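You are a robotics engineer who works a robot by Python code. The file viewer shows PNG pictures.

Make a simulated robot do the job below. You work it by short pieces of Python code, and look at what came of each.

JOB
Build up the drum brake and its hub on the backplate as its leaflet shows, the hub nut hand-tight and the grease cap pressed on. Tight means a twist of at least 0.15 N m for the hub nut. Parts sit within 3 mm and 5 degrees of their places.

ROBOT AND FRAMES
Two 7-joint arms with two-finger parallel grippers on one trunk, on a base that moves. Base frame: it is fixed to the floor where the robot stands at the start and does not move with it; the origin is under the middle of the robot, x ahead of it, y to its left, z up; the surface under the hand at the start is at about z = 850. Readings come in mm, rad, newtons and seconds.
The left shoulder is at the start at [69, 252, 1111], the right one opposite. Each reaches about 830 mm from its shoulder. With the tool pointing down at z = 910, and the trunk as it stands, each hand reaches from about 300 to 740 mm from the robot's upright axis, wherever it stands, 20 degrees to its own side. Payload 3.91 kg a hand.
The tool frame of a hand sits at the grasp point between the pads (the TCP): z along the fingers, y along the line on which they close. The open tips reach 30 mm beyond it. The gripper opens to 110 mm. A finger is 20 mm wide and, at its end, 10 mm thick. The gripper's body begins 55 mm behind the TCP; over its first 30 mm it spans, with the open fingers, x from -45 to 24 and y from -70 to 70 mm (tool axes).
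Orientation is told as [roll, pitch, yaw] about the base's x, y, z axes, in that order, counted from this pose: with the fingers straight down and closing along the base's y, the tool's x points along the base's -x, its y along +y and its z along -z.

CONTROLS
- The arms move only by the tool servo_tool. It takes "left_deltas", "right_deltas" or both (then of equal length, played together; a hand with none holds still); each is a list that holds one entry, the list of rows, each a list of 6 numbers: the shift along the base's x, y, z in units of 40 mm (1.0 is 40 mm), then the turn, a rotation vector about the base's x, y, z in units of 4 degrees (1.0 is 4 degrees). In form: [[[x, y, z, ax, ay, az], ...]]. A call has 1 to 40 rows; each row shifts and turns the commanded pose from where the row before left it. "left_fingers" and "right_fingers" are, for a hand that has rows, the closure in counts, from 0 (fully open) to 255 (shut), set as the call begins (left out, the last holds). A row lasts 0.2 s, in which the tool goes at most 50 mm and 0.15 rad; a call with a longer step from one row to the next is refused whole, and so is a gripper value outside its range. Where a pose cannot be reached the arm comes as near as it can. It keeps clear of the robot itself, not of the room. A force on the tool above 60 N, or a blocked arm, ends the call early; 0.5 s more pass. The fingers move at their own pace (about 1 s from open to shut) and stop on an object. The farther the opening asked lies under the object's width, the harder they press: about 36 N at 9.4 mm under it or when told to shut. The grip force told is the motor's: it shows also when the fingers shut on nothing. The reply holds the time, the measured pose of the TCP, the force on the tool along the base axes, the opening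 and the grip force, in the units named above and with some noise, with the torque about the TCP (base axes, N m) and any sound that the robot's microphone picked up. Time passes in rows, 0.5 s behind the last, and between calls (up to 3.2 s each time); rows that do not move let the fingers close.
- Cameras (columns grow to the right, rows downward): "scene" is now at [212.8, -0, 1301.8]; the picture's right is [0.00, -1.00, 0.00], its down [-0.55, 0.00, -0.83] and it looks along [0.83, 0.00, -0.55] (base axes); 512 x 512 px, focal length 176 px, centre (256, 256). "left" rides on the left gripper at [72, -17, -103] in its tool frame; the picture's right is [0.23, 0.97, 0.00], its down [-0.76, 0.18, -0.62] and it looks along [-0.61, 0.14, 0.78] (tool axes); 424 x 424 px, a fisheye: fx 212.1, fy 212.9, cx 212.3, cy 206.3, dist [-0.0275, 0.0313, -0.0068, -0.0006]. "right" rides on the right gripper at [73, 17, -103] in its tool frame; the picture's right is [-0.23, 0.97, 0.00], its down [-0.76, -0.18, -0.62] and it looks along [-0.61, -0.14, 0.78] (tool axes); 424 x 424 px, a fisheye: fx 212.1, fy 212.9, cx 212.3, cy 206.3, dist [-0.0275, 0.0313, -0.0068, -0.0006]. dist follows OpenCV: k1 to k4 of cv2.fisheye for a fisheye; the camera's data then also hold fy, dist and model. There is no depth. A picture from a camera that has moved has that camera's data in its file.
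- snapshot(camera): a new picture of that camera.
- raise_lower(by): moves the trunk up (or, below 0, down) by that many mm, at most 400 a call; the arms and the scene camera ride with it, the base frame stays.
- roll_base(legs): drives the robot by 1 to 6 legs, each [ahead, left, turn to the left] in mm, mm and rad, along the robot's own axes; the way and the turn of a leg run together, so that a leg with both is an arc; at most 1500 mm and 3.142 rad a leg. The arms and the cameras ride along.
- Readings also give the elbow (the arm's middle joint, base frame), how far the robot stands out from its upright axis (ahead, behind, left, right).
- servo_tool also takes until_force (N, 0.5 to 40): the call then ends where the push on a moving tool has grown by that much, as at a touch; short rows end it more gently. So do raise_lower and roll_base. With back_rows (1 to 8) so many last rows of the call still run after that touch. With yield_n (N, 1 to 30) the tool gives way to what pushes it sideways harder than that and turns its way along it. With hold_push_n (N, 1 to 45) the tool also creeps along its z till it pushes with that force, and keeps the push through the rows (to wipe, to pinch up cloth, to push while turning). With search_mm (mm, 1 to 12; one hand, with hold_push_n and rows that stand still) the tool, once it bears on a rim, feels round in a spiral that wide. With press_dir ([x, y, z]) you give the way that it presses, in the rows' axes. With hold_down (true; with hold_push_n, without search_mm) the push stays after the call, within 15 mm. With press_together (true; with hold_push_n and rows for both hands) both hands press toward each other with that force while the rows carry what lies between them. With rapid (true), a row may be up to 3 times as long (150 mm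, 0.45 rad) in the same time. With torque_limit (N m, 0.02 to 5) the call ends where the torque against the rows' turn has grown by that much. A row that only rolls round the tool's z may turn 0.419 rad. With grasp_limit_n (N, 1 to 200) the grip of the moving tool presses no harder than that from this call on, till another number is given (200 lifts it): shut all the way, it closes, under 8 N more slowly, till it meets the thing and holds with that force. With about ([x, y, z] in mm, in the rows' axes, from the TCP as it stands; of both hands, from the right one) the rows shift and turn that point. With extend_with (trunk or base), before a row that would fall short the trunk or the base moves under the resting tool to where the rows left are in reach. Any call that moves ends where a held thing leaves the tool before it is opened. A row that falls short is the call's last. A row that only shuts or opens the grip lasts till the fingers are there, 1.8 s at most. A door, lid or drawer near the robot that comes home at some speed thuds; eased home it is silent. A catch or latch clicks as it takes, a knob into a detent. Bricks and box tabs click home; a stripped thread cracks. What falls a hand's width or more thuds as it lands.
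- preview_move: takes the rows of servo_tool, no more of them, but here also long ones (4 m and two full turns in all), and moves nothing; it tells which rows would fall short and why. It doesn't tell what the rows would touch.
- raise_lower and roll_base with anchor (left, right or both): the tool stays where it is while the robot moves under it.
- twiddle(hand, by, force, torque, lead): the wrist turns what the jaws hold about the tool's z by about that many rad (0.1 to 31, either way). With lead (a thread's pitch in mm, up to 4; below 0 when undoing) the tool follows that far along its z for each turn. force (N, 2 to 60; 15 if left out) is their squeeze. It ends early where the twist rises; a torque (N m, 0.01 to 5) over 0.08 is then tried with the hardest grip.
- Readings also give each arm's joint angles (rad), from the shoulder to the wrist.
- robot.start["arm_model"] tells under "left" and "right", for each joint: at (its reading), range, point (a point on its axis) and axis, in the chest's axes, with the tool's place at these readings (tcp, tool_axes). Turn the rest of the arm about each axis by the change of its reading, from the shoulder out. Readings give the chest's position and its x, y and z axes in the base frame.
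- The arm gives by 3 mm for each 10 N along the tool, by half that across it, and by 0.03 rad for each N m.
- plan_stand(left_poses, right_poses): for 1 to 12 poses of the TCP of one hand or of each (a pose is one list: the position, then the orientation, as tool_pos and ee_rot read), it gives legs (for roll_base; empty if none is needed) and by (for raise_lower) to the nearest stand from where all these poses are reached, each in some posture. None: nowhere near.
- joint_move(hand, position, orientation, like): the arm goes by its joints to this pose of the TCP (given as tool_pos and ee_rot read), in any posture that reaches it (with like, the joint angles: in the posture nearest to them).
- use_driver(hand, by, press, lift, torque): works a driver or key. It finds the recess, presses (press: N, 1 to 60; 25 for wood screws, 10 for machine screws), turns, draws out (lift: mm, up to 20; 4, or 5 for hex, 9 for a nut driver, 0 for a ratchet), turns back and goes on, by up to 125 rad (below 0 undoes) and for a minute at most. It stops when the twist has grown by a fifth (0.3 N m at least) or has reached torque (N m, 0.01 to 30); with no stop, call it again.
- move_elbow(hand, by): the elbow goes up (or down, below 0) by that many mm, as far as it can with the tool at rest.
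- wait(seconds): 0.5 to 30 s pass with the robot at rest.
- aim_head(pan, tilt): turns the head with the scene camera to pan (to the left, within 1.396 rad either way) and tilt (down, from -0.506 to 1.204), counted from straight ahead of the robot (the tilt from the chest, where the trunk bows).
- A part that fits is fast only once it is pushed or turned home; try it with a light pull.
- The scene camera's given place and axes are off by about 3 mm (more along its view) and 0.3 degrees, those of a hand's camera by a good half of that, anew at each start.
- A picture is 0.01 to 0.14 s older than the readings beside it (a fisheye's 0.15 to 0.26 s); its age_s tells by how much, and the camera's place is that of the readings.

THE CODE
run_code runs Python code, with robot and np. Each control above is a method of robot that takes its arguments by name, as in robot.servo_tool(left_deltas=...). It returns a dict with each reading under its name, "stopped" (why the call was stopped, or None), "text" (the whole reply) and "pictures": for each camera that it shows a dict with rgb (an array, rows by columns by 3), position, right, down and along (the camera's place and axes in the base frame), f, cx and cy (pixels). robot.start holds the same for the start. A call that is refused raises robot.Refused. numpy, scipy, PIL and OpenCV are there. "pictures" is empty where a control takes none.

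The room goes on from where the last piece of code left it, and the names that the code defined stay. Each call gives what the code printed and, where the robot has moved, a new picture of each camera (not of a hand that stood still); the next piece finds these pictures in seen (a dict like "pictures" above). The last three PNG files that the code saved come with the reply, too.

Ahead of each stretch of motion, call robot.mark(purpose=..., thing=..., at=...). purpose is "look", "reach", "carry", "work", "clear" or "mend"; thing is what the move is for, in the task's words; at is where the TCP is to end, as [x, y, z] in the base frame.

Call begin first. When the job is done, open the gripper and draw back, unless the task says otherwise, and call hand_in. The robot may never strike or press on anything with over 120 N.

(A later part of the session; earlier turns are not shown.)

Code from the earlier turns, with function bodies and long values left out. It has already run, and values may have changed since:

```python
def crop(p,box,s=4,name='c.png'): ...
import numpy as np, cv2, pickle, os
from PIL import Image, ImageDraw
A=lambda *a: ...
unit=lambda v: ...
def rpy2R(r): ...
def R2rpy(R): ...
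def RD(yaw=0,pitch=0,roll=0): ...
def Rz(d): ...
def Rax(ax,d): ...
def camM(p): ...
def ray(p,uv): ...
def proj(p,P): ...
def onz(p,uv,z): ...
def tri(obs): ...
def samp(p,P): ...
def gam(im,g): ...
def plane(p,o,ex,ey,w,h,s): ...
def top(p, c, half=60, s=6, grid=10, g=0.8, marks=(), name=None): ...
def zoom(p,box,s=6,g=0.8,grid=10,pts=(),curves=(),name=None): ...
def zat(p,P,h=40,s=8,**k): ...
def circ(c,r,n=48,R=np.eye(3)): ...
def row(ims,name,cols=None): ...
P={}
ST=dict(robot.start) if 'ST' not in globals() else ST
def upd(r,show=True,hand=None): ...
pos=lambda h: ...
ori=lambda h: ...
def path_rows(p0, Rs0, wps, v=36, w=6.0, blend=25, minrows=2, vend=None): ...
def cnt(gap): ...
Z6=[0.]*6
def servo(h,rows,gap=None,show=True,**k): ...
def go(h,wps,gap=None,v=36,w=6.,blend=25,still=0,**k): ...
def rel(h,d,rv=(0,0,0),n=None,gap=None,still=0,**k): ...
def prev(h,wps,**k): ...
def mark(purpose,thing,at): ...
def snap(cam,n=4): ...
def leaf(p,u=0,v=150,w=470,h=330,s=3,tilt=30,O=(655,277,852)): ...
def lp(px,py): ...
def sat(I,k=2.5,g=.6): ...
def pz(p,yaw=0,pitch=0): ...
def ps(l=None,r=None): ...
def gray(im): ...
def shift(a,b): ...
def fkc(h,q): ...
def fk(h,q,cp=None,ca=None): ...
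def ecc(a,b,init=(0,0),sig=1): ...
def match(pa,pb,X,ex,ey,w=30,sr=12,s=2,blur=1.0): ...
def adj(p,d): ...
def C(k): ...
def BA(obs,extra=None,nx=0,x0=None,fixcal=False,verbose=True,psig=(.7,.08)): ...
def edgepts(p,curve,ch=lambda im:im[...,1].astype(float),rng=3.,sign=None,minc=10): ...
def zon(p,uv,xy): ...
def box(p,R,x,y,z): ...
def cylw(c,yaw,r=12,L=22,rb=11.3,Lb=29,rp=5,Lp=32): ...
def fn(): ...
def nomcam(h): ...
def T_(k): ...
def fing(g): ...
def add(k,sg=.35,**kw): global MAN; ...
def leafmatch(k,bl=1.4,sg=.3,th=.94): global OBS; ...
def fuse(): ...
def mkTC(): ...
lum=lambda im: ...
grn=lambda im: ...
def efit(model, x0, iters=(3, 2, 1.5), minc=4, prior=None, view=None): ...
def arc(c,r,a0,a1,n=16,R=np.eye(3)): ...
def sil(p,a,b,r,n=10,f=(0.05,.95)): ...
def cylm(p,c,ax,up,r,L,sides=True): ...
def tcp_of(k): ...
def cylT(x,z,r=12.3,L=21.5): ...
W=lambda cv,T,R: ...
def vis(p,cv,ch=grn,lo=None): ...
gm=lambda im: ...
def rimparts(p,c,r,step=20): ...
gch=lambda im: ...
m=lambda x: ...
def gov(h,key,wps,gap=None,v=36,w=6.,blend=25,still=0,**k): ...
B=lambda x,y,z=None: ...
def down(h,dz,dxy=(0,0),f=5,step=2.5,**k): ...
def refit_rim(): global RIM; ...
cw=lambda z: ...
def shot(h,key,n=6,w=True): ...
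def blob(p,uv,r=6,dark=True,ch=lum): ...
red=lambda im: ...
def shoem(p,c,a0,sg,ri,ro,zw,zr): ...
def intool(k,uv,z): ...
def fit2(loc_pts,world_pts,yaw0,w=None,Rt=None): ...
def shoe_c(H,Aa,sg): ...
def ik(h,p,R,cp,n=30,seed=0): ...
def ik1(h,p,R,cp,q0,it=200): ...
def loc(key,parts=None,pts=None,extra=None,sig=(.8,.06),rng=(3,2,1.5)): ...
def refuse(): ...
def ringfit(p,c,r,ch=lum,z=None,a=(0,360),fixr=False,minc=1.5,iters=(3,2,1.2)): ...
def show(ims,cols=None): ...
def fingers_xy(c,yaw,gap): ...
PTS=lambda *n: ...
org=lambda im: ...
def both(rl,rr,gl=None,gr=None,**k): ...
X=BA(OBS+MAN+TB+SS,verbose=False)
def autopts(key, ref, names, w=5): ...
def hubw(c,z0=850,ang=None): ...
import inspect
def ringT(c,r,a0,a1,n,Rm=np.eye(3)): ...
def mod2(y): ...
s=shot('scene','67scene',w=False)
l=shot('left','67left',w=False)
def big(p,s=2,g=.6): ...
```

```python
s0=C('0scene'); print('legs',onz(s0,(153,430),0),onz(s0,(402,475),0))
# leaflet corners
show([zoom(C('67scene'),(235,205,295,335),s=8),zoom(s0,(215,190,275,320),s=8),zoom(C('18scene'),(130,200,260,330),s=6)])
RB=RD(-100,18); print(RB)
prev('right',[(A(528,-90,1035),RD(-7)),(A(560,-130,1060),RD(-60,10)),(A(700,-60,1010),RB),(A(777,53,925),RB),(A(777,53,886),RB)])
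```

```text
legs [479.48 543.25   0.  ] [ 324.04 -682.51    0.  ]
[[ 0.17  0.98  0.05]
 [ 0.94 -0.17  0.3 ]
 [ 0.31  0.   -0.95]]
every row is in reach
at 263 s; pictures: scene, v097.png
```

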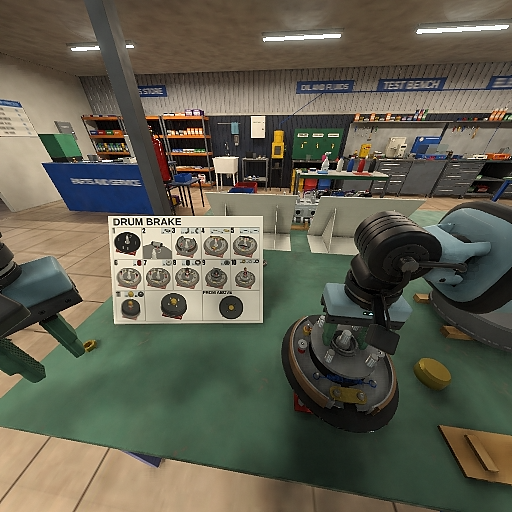

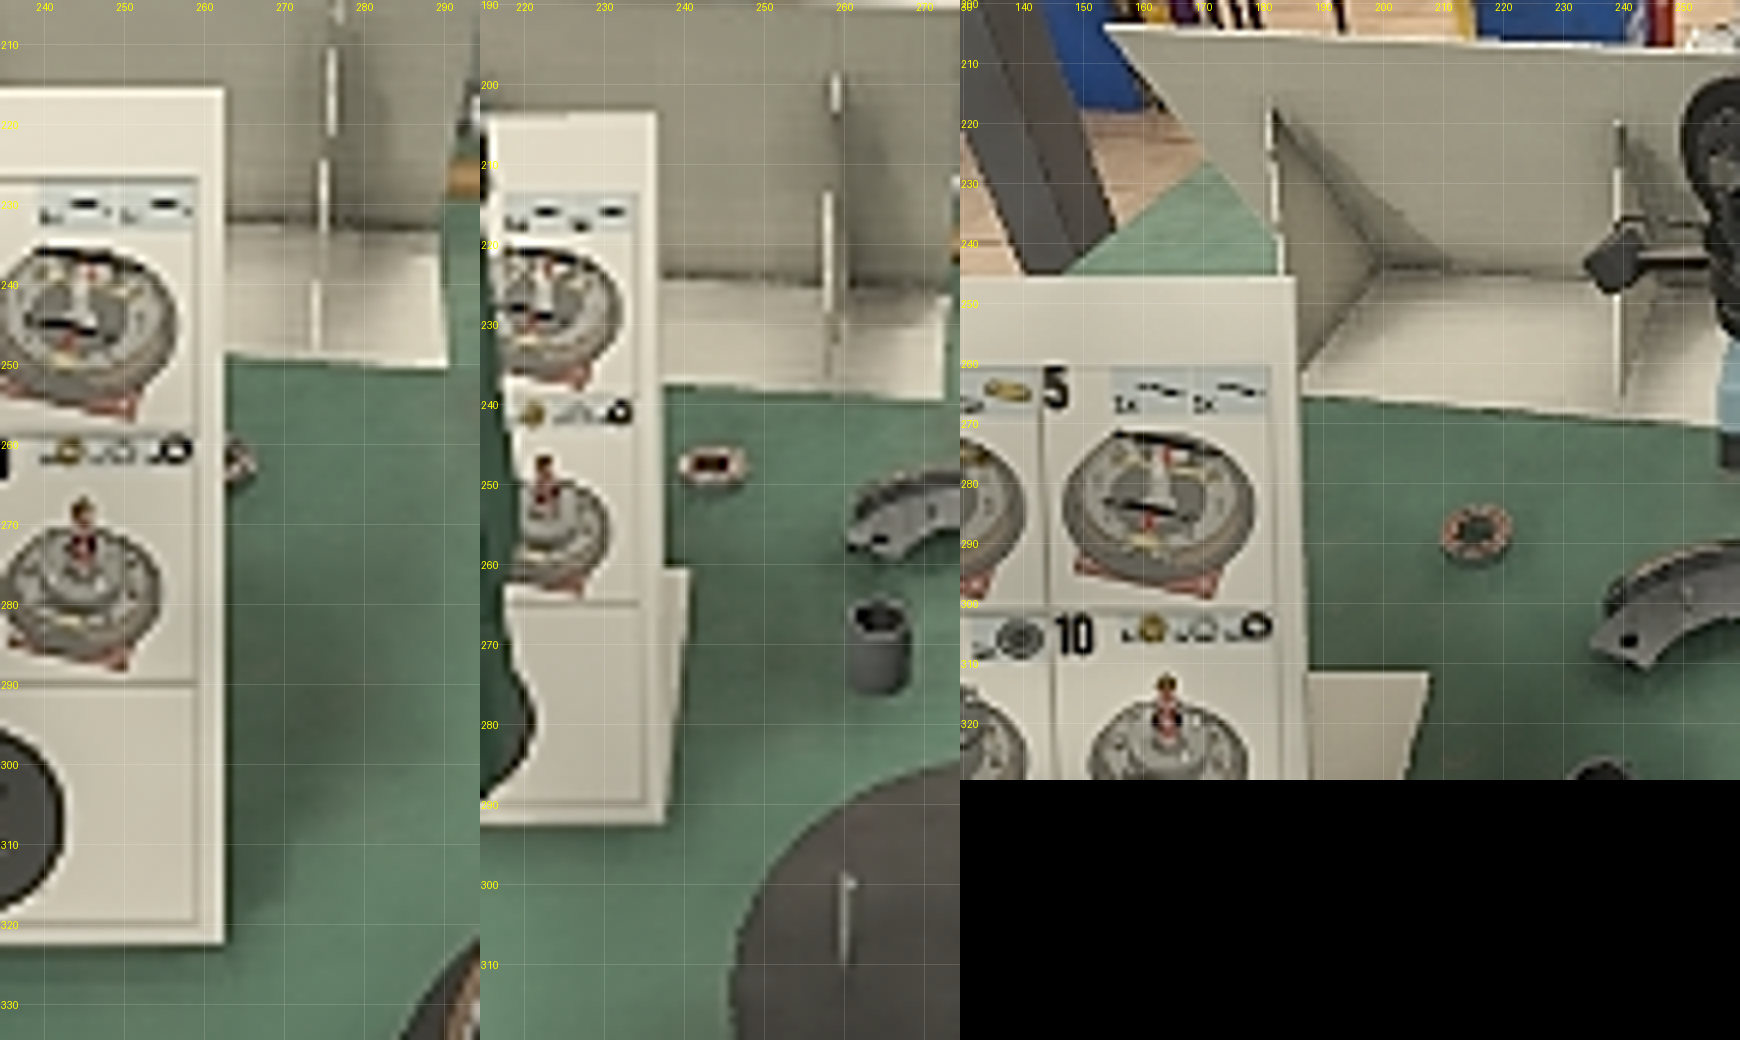

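```python
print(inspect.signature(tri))
a,b,c=C('67scene'),C('0scene'),C('18scene')
try:
    print(tri([a,b,c],[(262.5,215.4),(236.5,203.4),(185.3,245.7)]))
except Exception as e:
    print(tri((a,(262.5,215.4)),(b,(236.5,203.4)),(c,(185.3,245.7))))
print(onz(c,(207.7,311.7),854),onz(b,(240.7,260.5),854))
print(onz(c,(215.4,287.9),862),onz(b,(243.3,247.5),862))
print(onz(c,(186.5,265.3),854),onz(c,(250,270),854))
```

```text
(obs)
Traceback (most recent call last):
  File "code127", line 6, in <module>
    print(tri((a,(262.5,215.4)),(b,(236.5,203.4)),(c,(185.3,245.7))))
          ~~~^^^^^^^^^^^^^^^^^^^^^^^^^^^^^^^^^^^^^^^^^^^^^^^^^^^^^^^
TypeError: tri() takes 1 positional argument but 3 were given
at 263 s; pictures: none, as the robot has not moved
```

```python
print(tri([(a,(262.5,215.4)),(b,(236.5,203.4)),(c,(185.3,245.7))]))
print(onz(c,(207.7,311.7),854),onz(b,(240.7,260.5),854))
print(onz(c,(215.4,287.9),862),onz(b,(243.3,247.5),862))
print(onz(c,(186.5,265.3),854),onz(c,(250,270),854))
```

```text
(array([ 797.24,   59.21, 1115.46]), [0.22, 0.43, 0.43])
[838.06  59.82 854.  ] [838.56  60.46 854.  ]
[933.85  52.77 862.  ] [934.83  54.02 862.  ]
[1077.04  202.13  854.  ] [1044.91  -66.48  854.  ]
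at 263 s; pictures: none, as the robot has not moved
```

```python
mark('clear','hub',[585,-125,1050])
r=servo('right',[[0,0,2/40,0,0,0]],gap=64)
p0=pos('right')
r=go('right',[(A(p0[0],p0[1],1040),RD(-7)),(A(585,-125,1050),RD(-65,10))],v=30,w=8,blend=20)
s=shot('scene','68scene',w=False)
show([zat(s,A(527.6,-90.3,950),h=65,s=10)])
```

```text
right pos [527.5 -89.1 989.9] rpy [ 0.06 -0.06 -6.7 ] F [ 0.7 -0.5  3.2] T [-0.01  0.07 -0.02] gap 64.1 gf 0.0
   t=263.9 stopped: None ["right joints allow a turn about the tool's z of: [4.712, -1.396]"]
right pos [ 584.5 -125.6 1048.1] rpy [  0.06  10.08 -65.15] F [-0.1 -0.5 -0.1] T [0.01 0.   0.  ] gap 64.1 gf 0.1
   t=267.0 stopped: None ["right joints allow a turn about the tool's z of: [4.189, -2.094]"]
at 267 s; pictures: scene, right, v098.png
```

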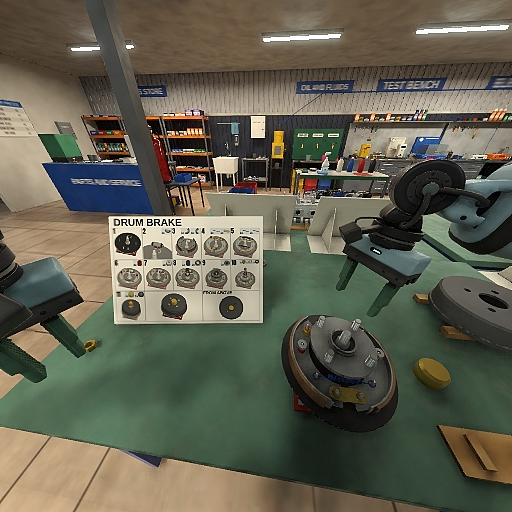

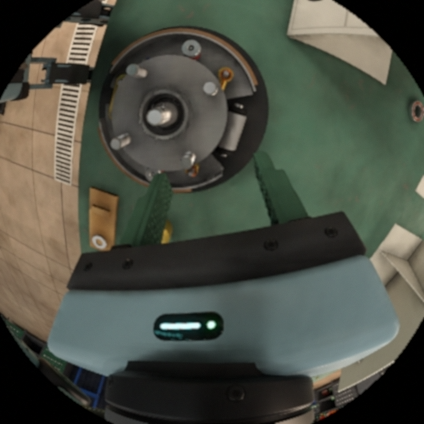

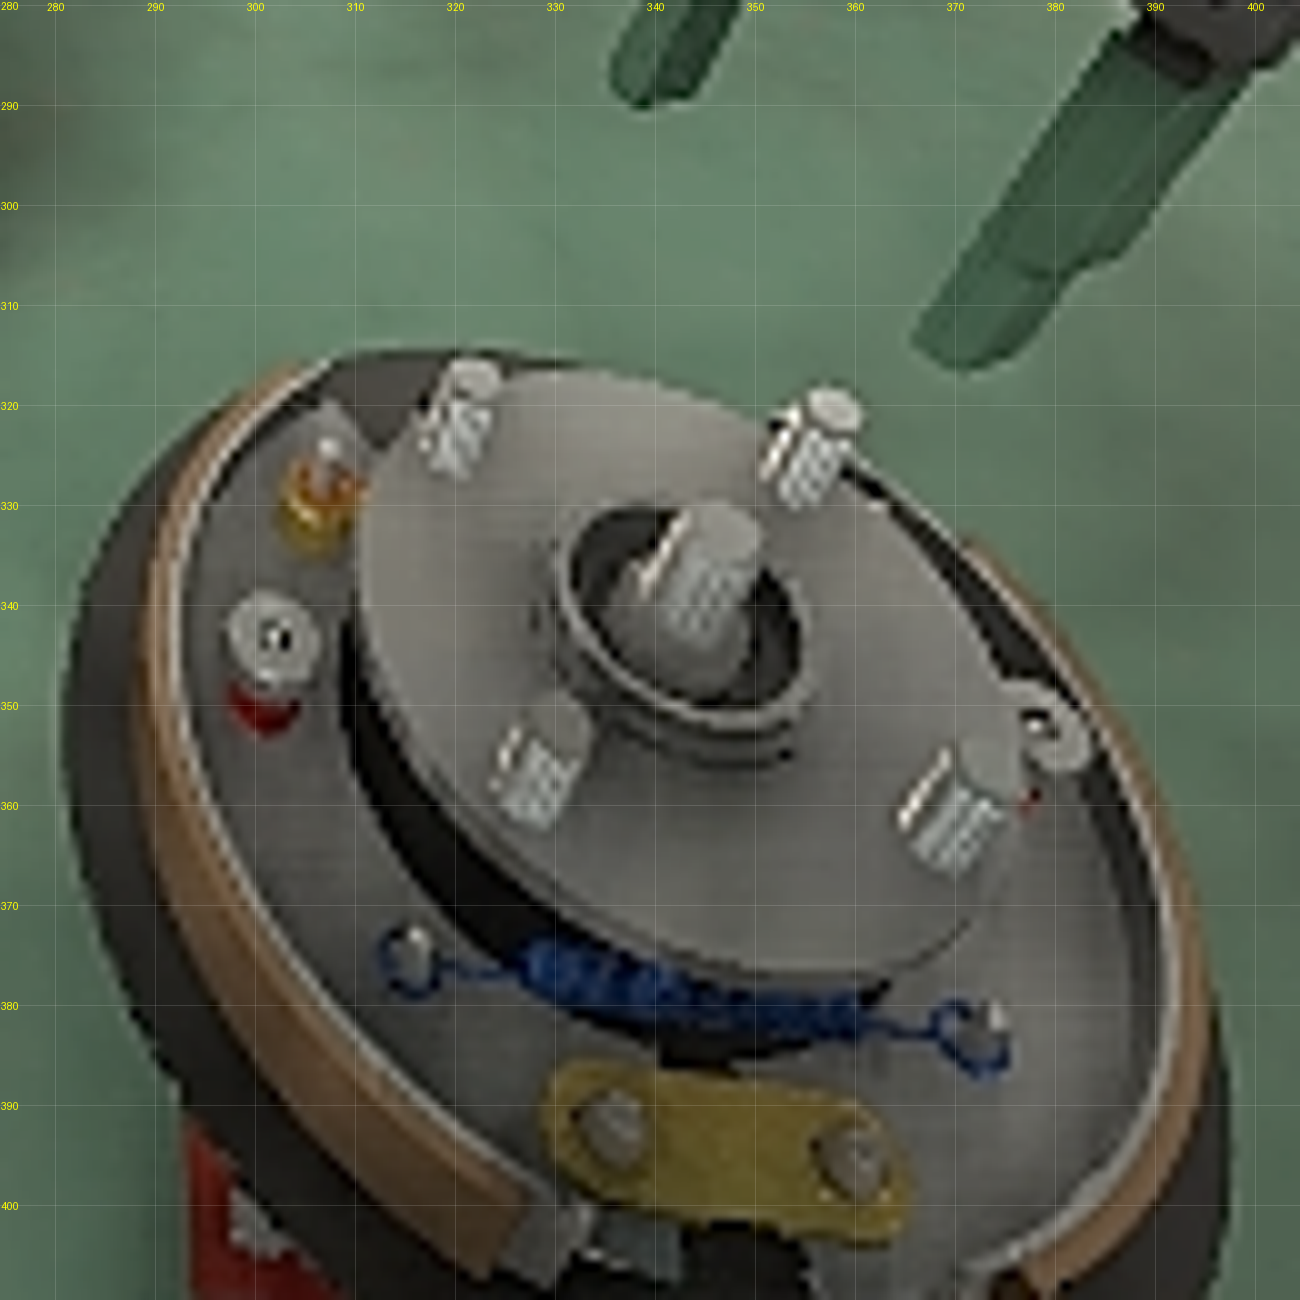

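```python
p=shot('right','68right')
mark('reach','outer bearing',[934,50,888])
r=robot.roll_base(legs=[[158,0,0]]); upd(r)
print(r['stopped'],ST['robot x, y, heading'],ST['right_elbow'],ST['chest position'])
s=shot('scene','69scene')
RB=RD(-100,18)
wps=[(A(860,-70,1000),RD(-92,17)),(A(932,38,930),RB)]
prev('right',wps+[(A(932.5,44,886),RB)])
```

```text
left pos [ 609.6  334.9 1076.3] rpy [ 0.    0.17 49.85] F [-0.2 -0.7  0.6] T [ 0.03  0.02 -0.04] gap 27.5 gf 0.2
right pos [ 743.8 -124.6 1047.3] rpy [ -0.06  10.08 -65.15] F [-1.4  0.2 -1. ] T [-0.03  0.02 -0.02] gap 64.1 gf 0.0
   t=269.3 stopped: None []
None [278.1, 81.2, 0.001] [580.2, -401.9, 1175.8] [333.2, 82.0, 1114.0]
every row is in reach
at 270 s; pictures: scene, right, left
```

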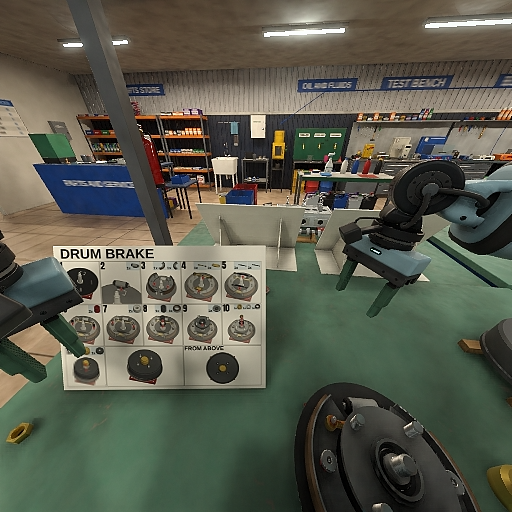

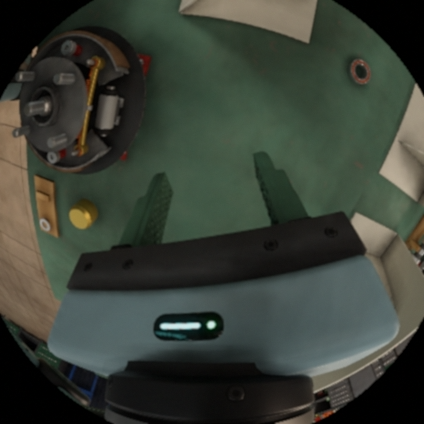

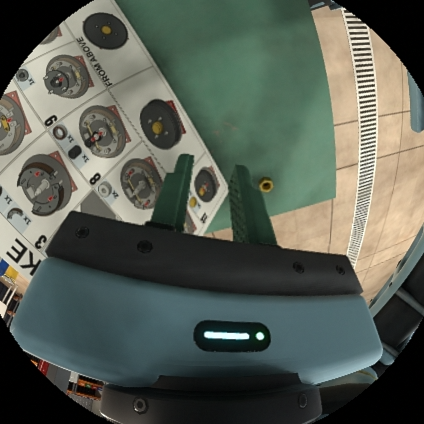

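```python
p=shot('right','69right',w=False); l=shot('left','69left',w=False)
print(onz(p,(360.3,71),862))
RB=RD(-100,10)
wps=[(A(880,-50,990),RD(-92,10)),(A(933,44,922),RB)]
pv=prev('right',wps+[(A(933.4,48.5,886),RB)])
if 'every row' in str(pv):
    r=go('right',wps,gap=56,v=32,w=7,blend=40)
    p=shot('right','70right'); s=shot('scene','70scene',w=False); print(ST['right_elbow'],tcp_of('70right')[0])
    show([zat(p,A(934,53,862),h=60,s=8),zoom(s,(200,130,420,350),s=4)])
```

```text
[933.89  51.48 862.  ]
every row is in reach
right pos [933.2  43.2 922.2] rpy [  -0.11    9.91 -100.15] F [ 0.1 -0.7 -1.1] T [ 0.02 -0.02  0.  ] gap 56.1 gf 0.0
   t=272.6 stopped: None ["right joints allow a turn about the tool's z of: [3.665, -2.269]"]
[682.3, -182.2, 1119.0] [932.21  43.3  921.85]
at 273 s; pictures: scene, right, v099.png
```

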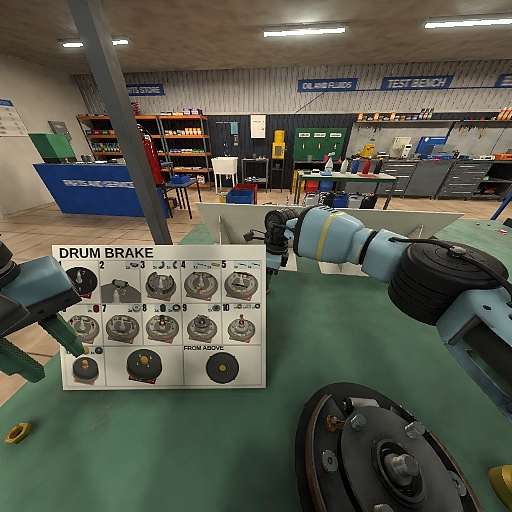

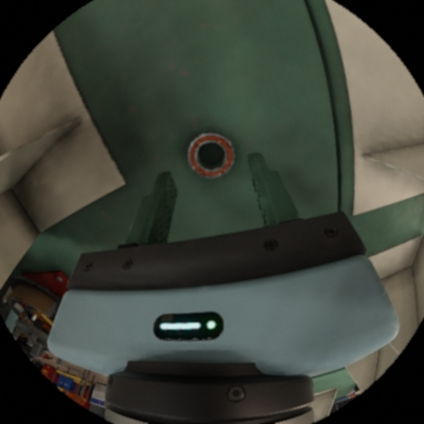

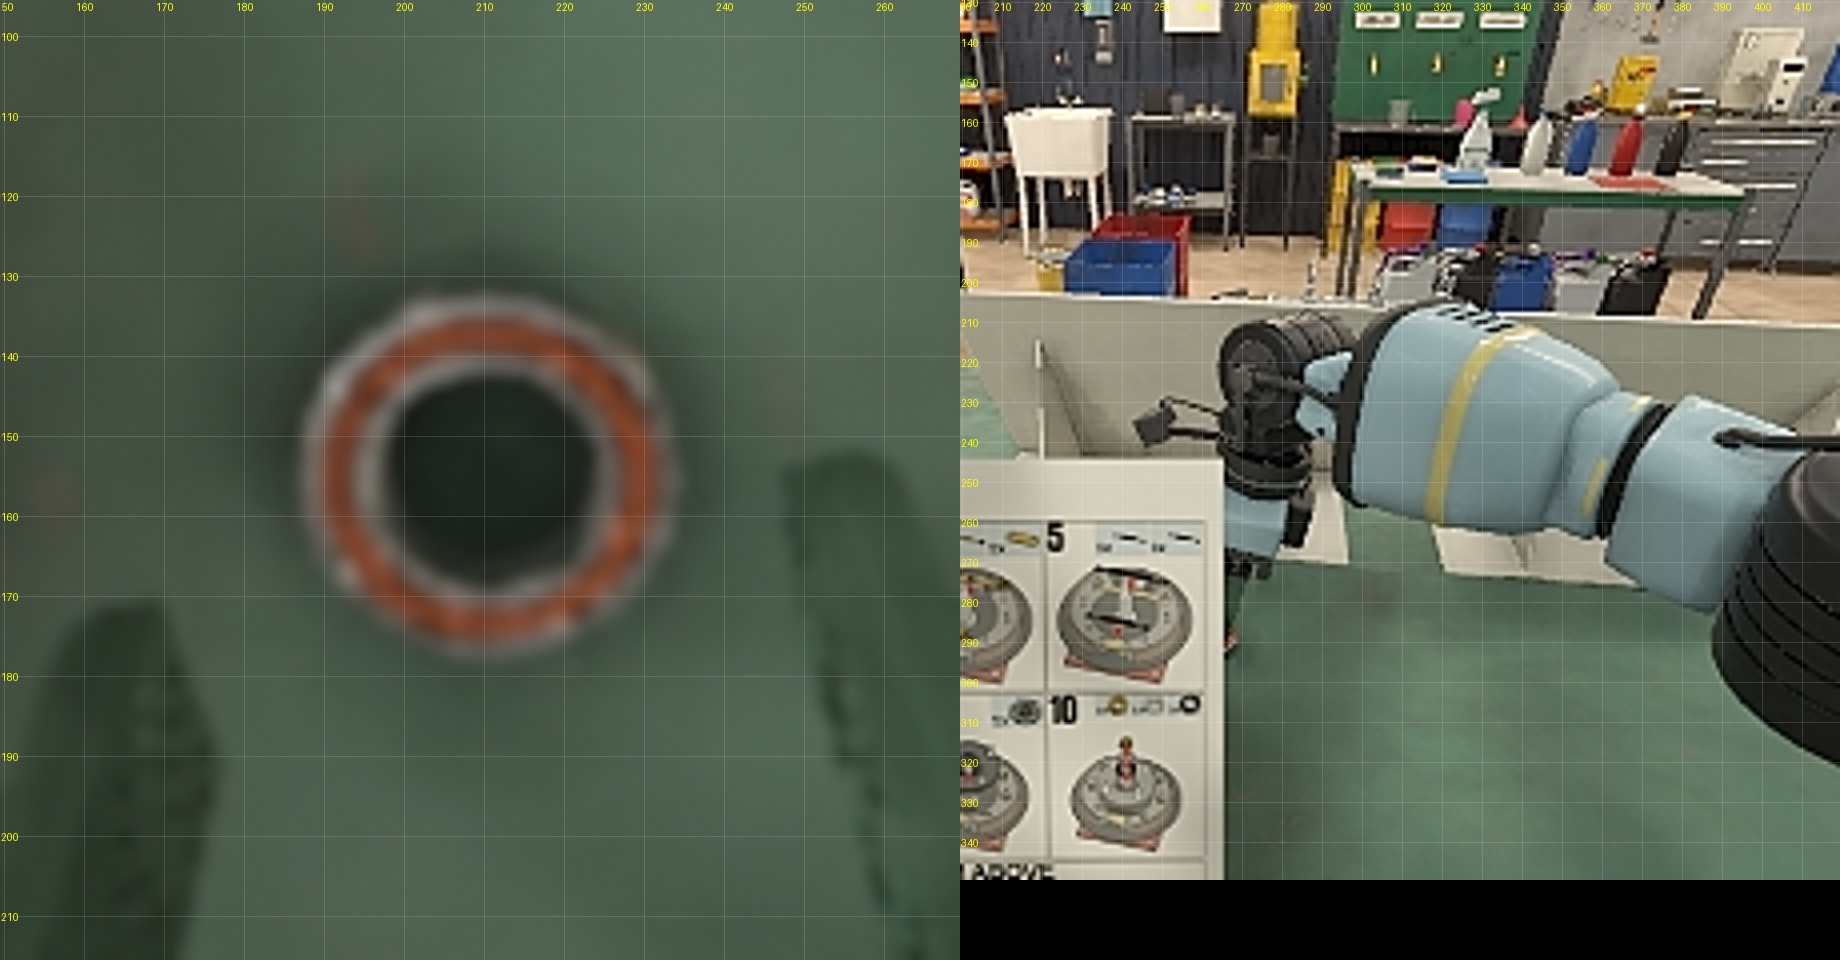

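```python
p=C('70right')
c1,r1=ringfit(p,A(934,52.5,862),17.8,ch=org); c2,r2=ringfit(p,A(934,52.5,862),14.6,ch=org); c3,r3=ringfit(p,A(934,52.5,862),20,ch=lum); c4,r4=ringfit(p,A(934,52.5,862),12.4,ch=lum)
print([k for k in P if k[:2] in('52','53','54','55','56')])
for k in ['52right','53right','54right']:
    if k in P: print(k,tcp_of(k)[0])
```

```text
fit [933.84  53.16  18.03] rms 0.15 n [40]
fit [933.86  53.32  14.64] rms 0.15 n [40]
fit [934.1   53.36  20.57] rms 0.26 n [40]
fit [934.03  53.31  11.96] rms 0.29 n [40]
['52left', '53right', '54right', '55right', '56right', '56scene']
53right [ 656.19 -378.72  884.98]
54right [ 527.14  -90.57 1036.34]
at 273 s; pictures: none, as the robot has not moved
```

```python
r=gov('right','70right',[(A(933.1,48.6,886),RB)],v=20)
p=shot('right','71right'); T,R=tcp_of('71right'); print(T)
c1,r1=ringfit(p,A(934,53,862),18,ch=org); c2,r2=ringfit(p,A(934,53,862),14.6,ch=org)
print(R.T@((c1+c2)/2-T))
show([zat(p,A(934,53,862),h=60,s=8)])
```

```text
right pos [932.4  48.7 885.7] rpy [  -0.11    9.91 -100.15] F [ 0.8  0.2 -0.2] T [ 0.06 -0.01 -0.04] gap 56.1 gf 0.0
   t=274.1 stopped: None ["right joints allow a turn about the tool's z of: [3.665, -2.269]"]
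[931.99  48.3  885.12]
fit [933.93  52.72  17.8 ] rms 0.13 n [40]
fit [933.97  52.86  14.88] rms 0.15 n [40]
[ 0.7   1.13 23.6 ]
at 275 s; pictures: scene, right, v100.png
```

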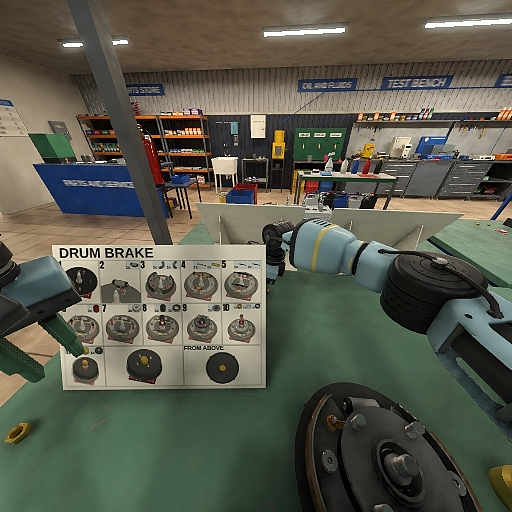

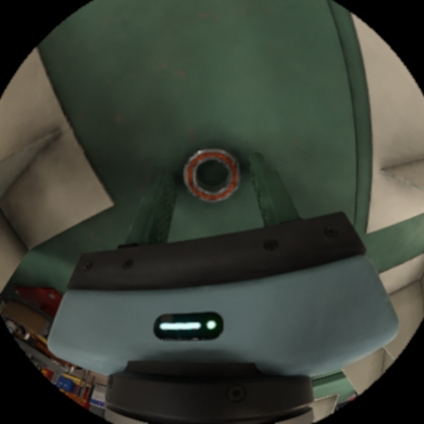

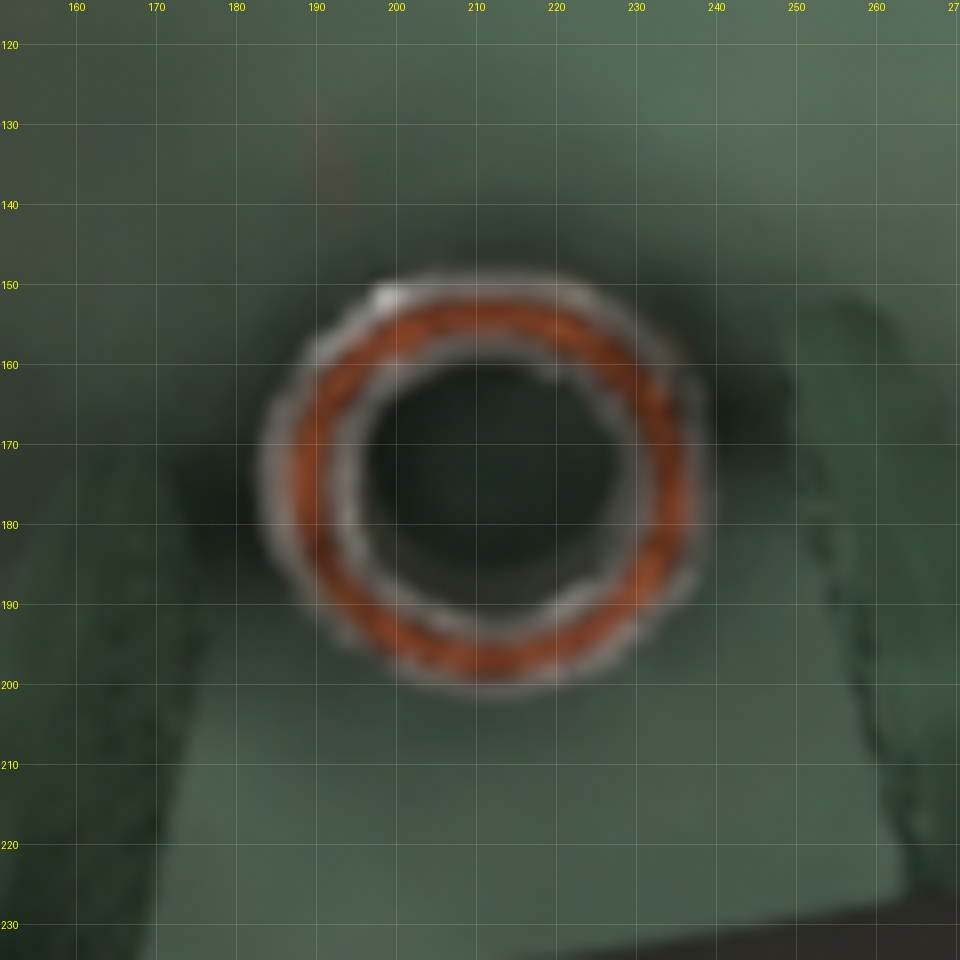

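```python
r=rel('right',(1.1,-0.2,0.9),n=1,gap=0)
mark('carry','outer bearing',[527,-95,1000])
p=shot('right','72right')
r=rel('right',(-6,-6,30),n=2)
p=shot('right','73right'); print(ST['right_mean force'])
show([zoom(C('72right'),(150,120,270,230),s=7),zoom(p,(150,120,270,230),s=7)])
```

```text
right pos [934.2  48.2 887.2] rpy [  -0.11    9.91 -100.1 ] F [-0.1 -0.5  0.1] T [-0.02  0.   -0.01] gap 40.2 gf 35.6
   t=275.5 stopped: None ["right joints allow a turn about the tool's z of: [3.665, -2.269]"]
right pos [928.   40.8 917.2] rpy [   0.      9.91 -100.1 ] F [ 0.4  0.4 -0.2] T [-0.01 -0.01  0.02] gap 40.2 gf 35.9
   t=276.8 stopped: None ["right joints allow a turn about the tool's z of: [3.665, -2.269]"]
[0.49, -0.04, -0.39]
at 277 s; pictures: scene, right, v101.png
```

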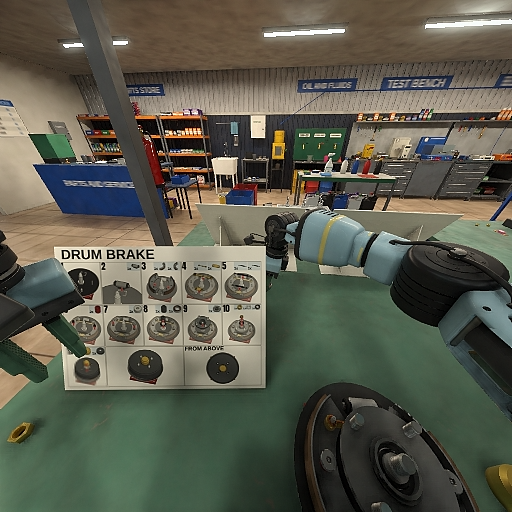

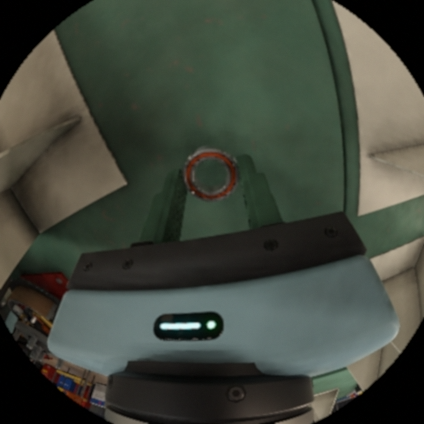

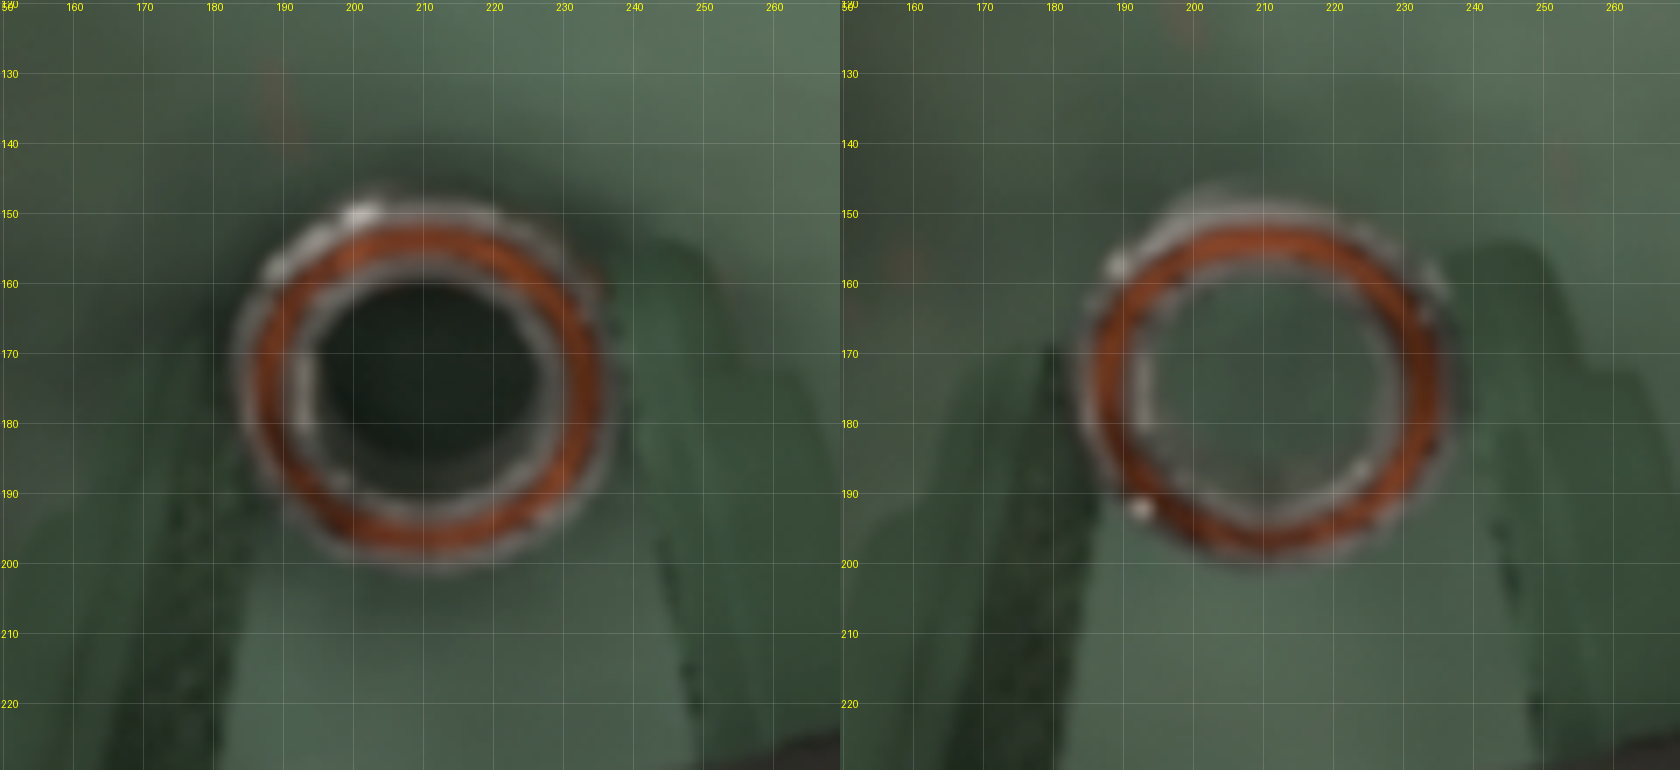

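```python
wps=[(A(895,-70,980),RB),(A(685,-94,1042),RB)]
pv=prev('right',wps)
if 'every row' in str(pv):
    r=go('right',wps,v=36,blend=50)
    r=robot.roll_base(legs=[[-157,0,0]]); upd(r); print(ST['robot x, y, heading'])
    p=shot('right','74right'); s=shot('scene','74scene',w=False); print(tcp_of('74right')[0])
    show([zoom(p,(90,20,330,250),s=6)])
```

```text
every row is in reach
right pos [ 686.1  -92.9 1041.5] rpy [  0.11  10.43 -99.64] F [-0.4  1.1 -1. ] T [ 0.02 -0.01  0.02] gap 40.2 gf 35.3
   t=280.1 stopped: None ["right joints allow a turn about the tool's z of: [3.316, -2.967]"]
left pos [ 451.2  335.7 1077.8] rpy [ 0.    0.17 50.02] F [-0.5  0.  -0.1] T [ 0.01 -0.04 -0.01] gap 27.5 gf 0.0
right pos [ 525.7  -92.9 1041.6] rpy [  0.11  10.43 -99.64] F [ 0.4 -0.6 -0.5] T [ 0.   -0.02  0.02] gap 40.2 gf 35.8
   t=281.8 stopped: None []
[122.4, 79.7, 0.006]
[ 525.36  -92.52 1041.94]
at 282 s; pictures: scene, right, left, v102.png
```

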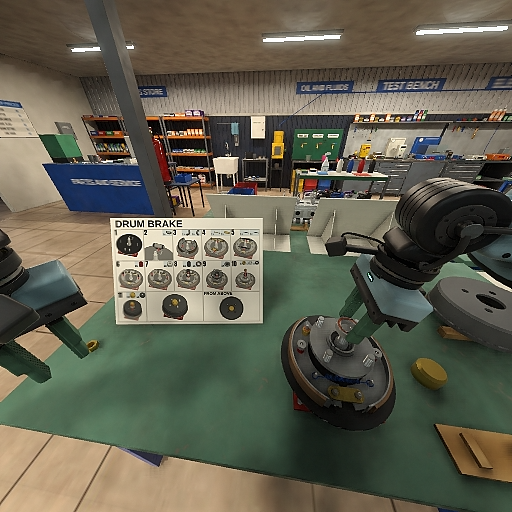

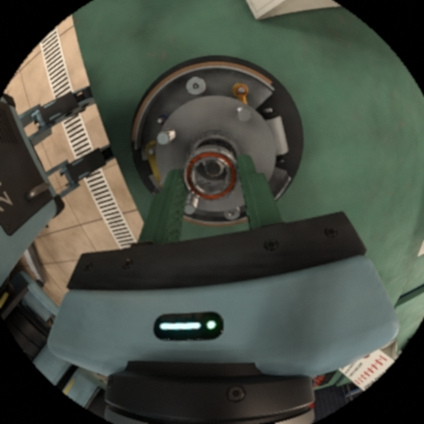

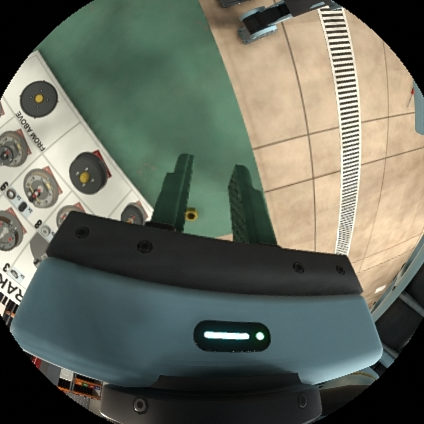

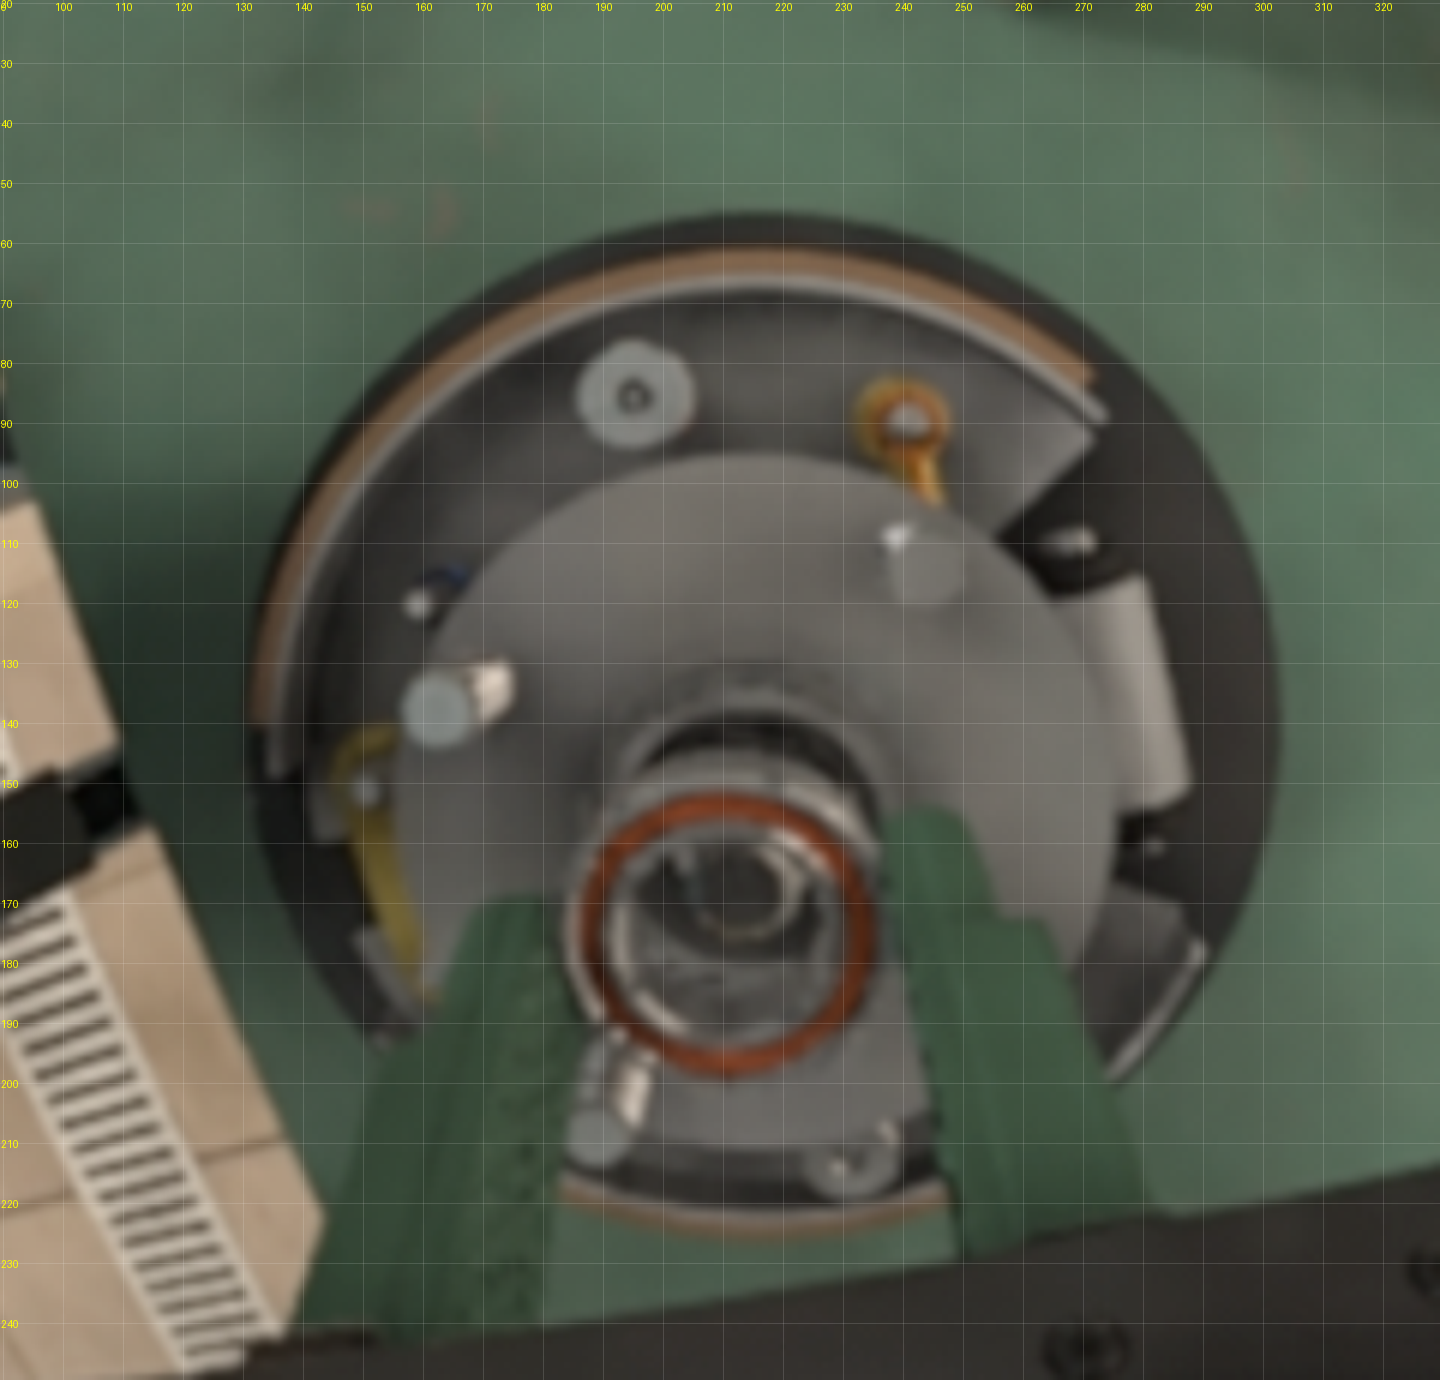

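```python
pts={'hdL':(195,85.5),'LpegT':(241,89.3),'Lpeg2':(159.2,120.2),'ancL':(150.4,151.2),'sp':(212.3,167.3)}
T,R=loc('74right',[0,20,40,60,80,100,-20],pts,sig=(1.2,.08))
p=C('74right')
cf,rf=ringfit(p,A(527.6,-90.3,959.5),60,ch=lum,a=(60,140),fixr=True)
def mod(x): return [(p,arc([x[0],x[1],x[2]],60,62,140,20),lum,0),(p,arc([x[0],x[1],x[2]],60,-30,10,12),lum,0),(p,arc([x[0],x[1],x[2]],60,-100,-78,8),lum,0)]
xh=efit(mod,[527.6,-90.3,959.5],minc=1)
# bearing in hand, from the pick-up picture
q=C('72right'); T2,R2=tcp_of('72right')
c1,r1=ringfit(q,A(934,53,862),18,ch=org); c2,r2=ringfit(q,A(934,53,862),14.6,ch=org)
bt=R2.T@((c1+c2)/2-T2); bn=R2.T@A(0,0,1); print(bt,bn)
cb=T+R@bt; print('bearing top now',cb,'normal',R@bn)
c1,r1=ringfit(p,cb,18,ch=org); c2,r2=ringfit(p,cb,14.6,ch=org)
show([zoom(p,(140,80,290,230),s=9,curves=[m[1] for m in mod(xh)]+[arc(X['sp'],8,0,360,30),arc(A(527.6,-90.3,969),20.6,0,360,30),arc(cb,20,0,360,30),arc(cb-[0,0,12],12.5,0,360,30)])])
```

```text
74right d [ 2.01  0.79 -0.69  0.12 -0.26 -0.02] parts [0, 20, 40, 60, 80, 100, -20] pt res [0.44 0.47 0.39 0.23 0.61 0.55 0.52 0.06 0.5  0.37] rms 0.75
   tcp [ 526.66  -93.17 1042.75] rpy [ -0.07  10.55 -99.78] reading [ 526.   -92.9 1041.4]
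fit [528.47 -90.05] rms 0.26 n [40]
fit [528.43 -90.19 960.51] rms 0.30 n [20, 10, 5]
fit [934.09  52.55  17.96] rms 0.19 n [40]
fit [934.13  52.76  14.97] rms 0.17 n [40]
[ 0.23  0.03 25.23] [ 0.17 -0.   -0.99]
bearing top now [ 527.48  -88.4  1017.99] normal [-0.   -0.01  1.  ]
fit [527.38 -88.5   17.92] rms 0.23 n [38]
fit [527.47 -88.37  15.02] rms 0.16 n [40]
at 282 s; pictures: v103.png
```

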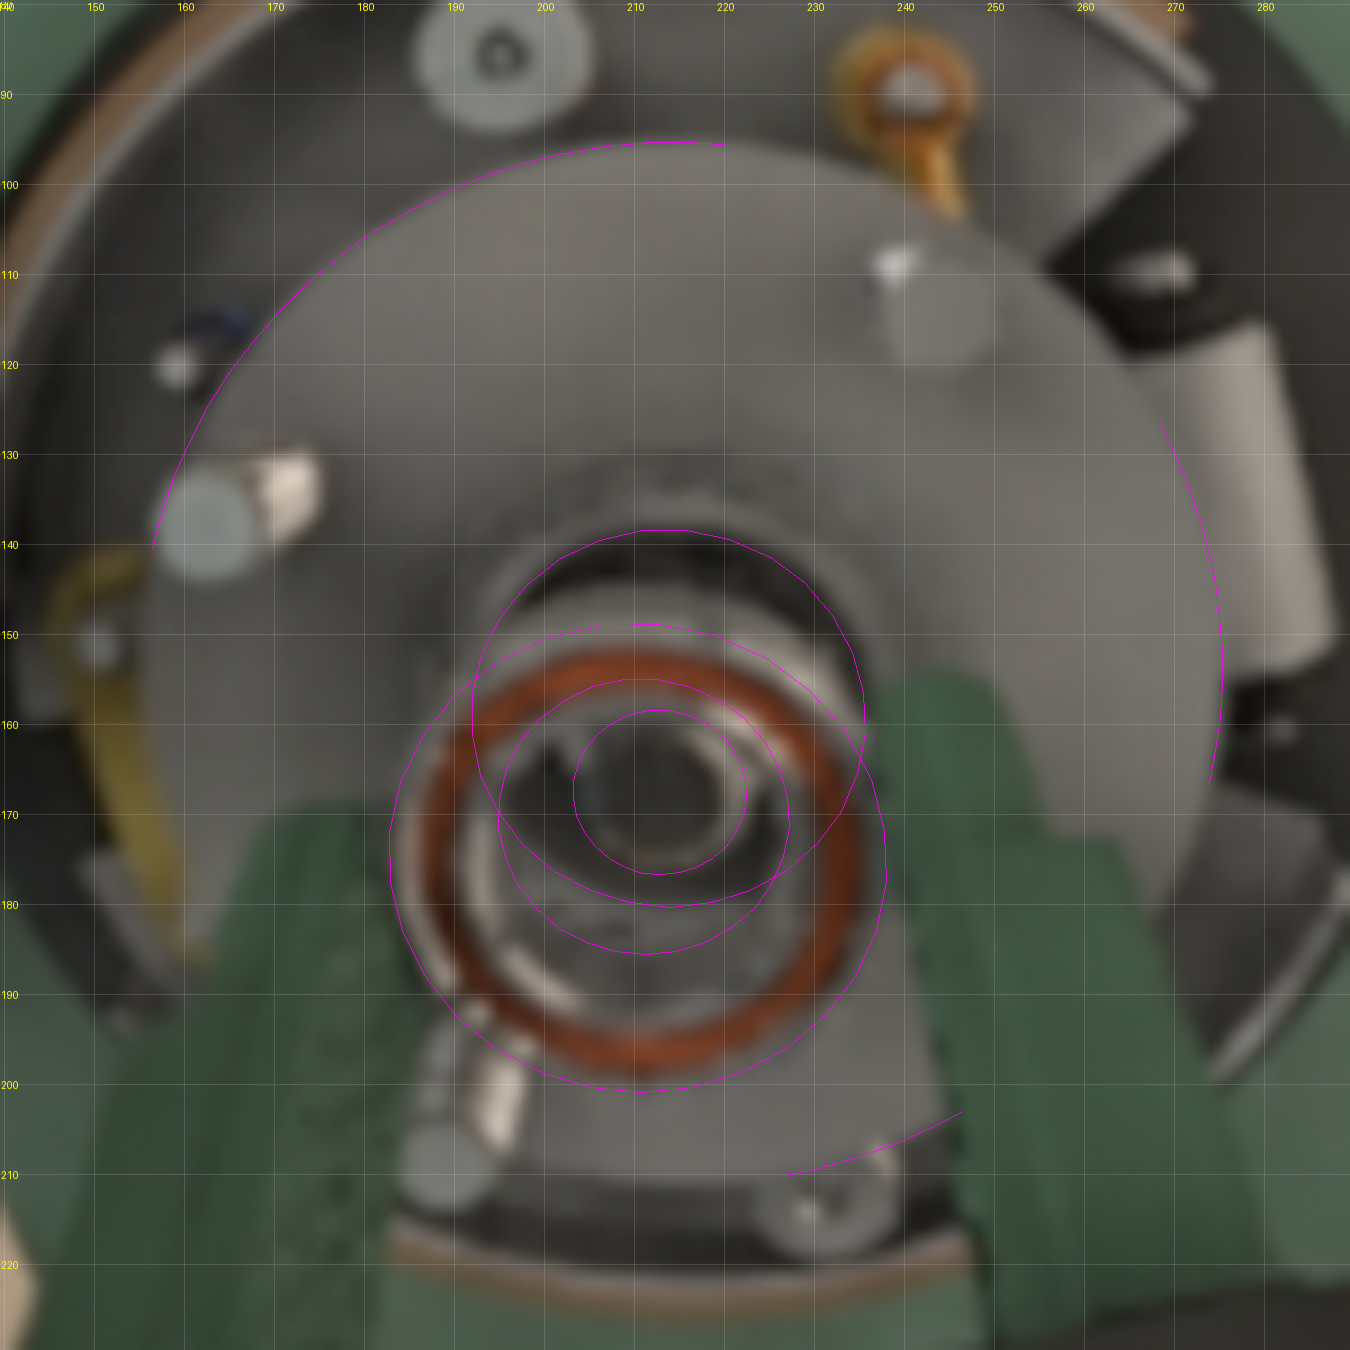

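```python
off=RB@bt; tgt=A(527.8-0.4,-90.3+0.3,0)-A(off[0],off[1],0); print(tgt)
r=gov('right','74right',[(tgt+[0,0,1030],RB),(tgt+[0,0,1011],RB)],v=12,blend=5)
p=shot('right','75right'); print(ST['right_mean force'])
pts=autopts('75right','74right',['hdL','LpegT','Lpeg2','ancL','sp']); print(pts)
show([zoom(p,(120,50,310,240),s=7,pts=[X[n] for n in ['hdL','LpegT','Lpeg2','ancL','sp']])])
```

```text
[526.57 -94.53   0.  ]
right pos [ 526.7  -93.2 1009.1] rpy [  0.17   9.97 -99.64] F [ 0.4  0.1 -0.6] T [-0.04 -0.03  0.02] gap 40.2 gf 35.9
   t=283.6 stopped: None ["right joints allow a turn about the tool's z of: [3.142, -2.967]"]
[-0.19, 0.04, -0.58]
{'hdL': array([190.73,  81.54]), 'LpegT': array([245.06,  85.25]), 'Lpeg2': array([150.04, 122.27]), 'ancL': array([140.78, 157.51])}
at 284 s; pictures: scene, right, v104.png
```

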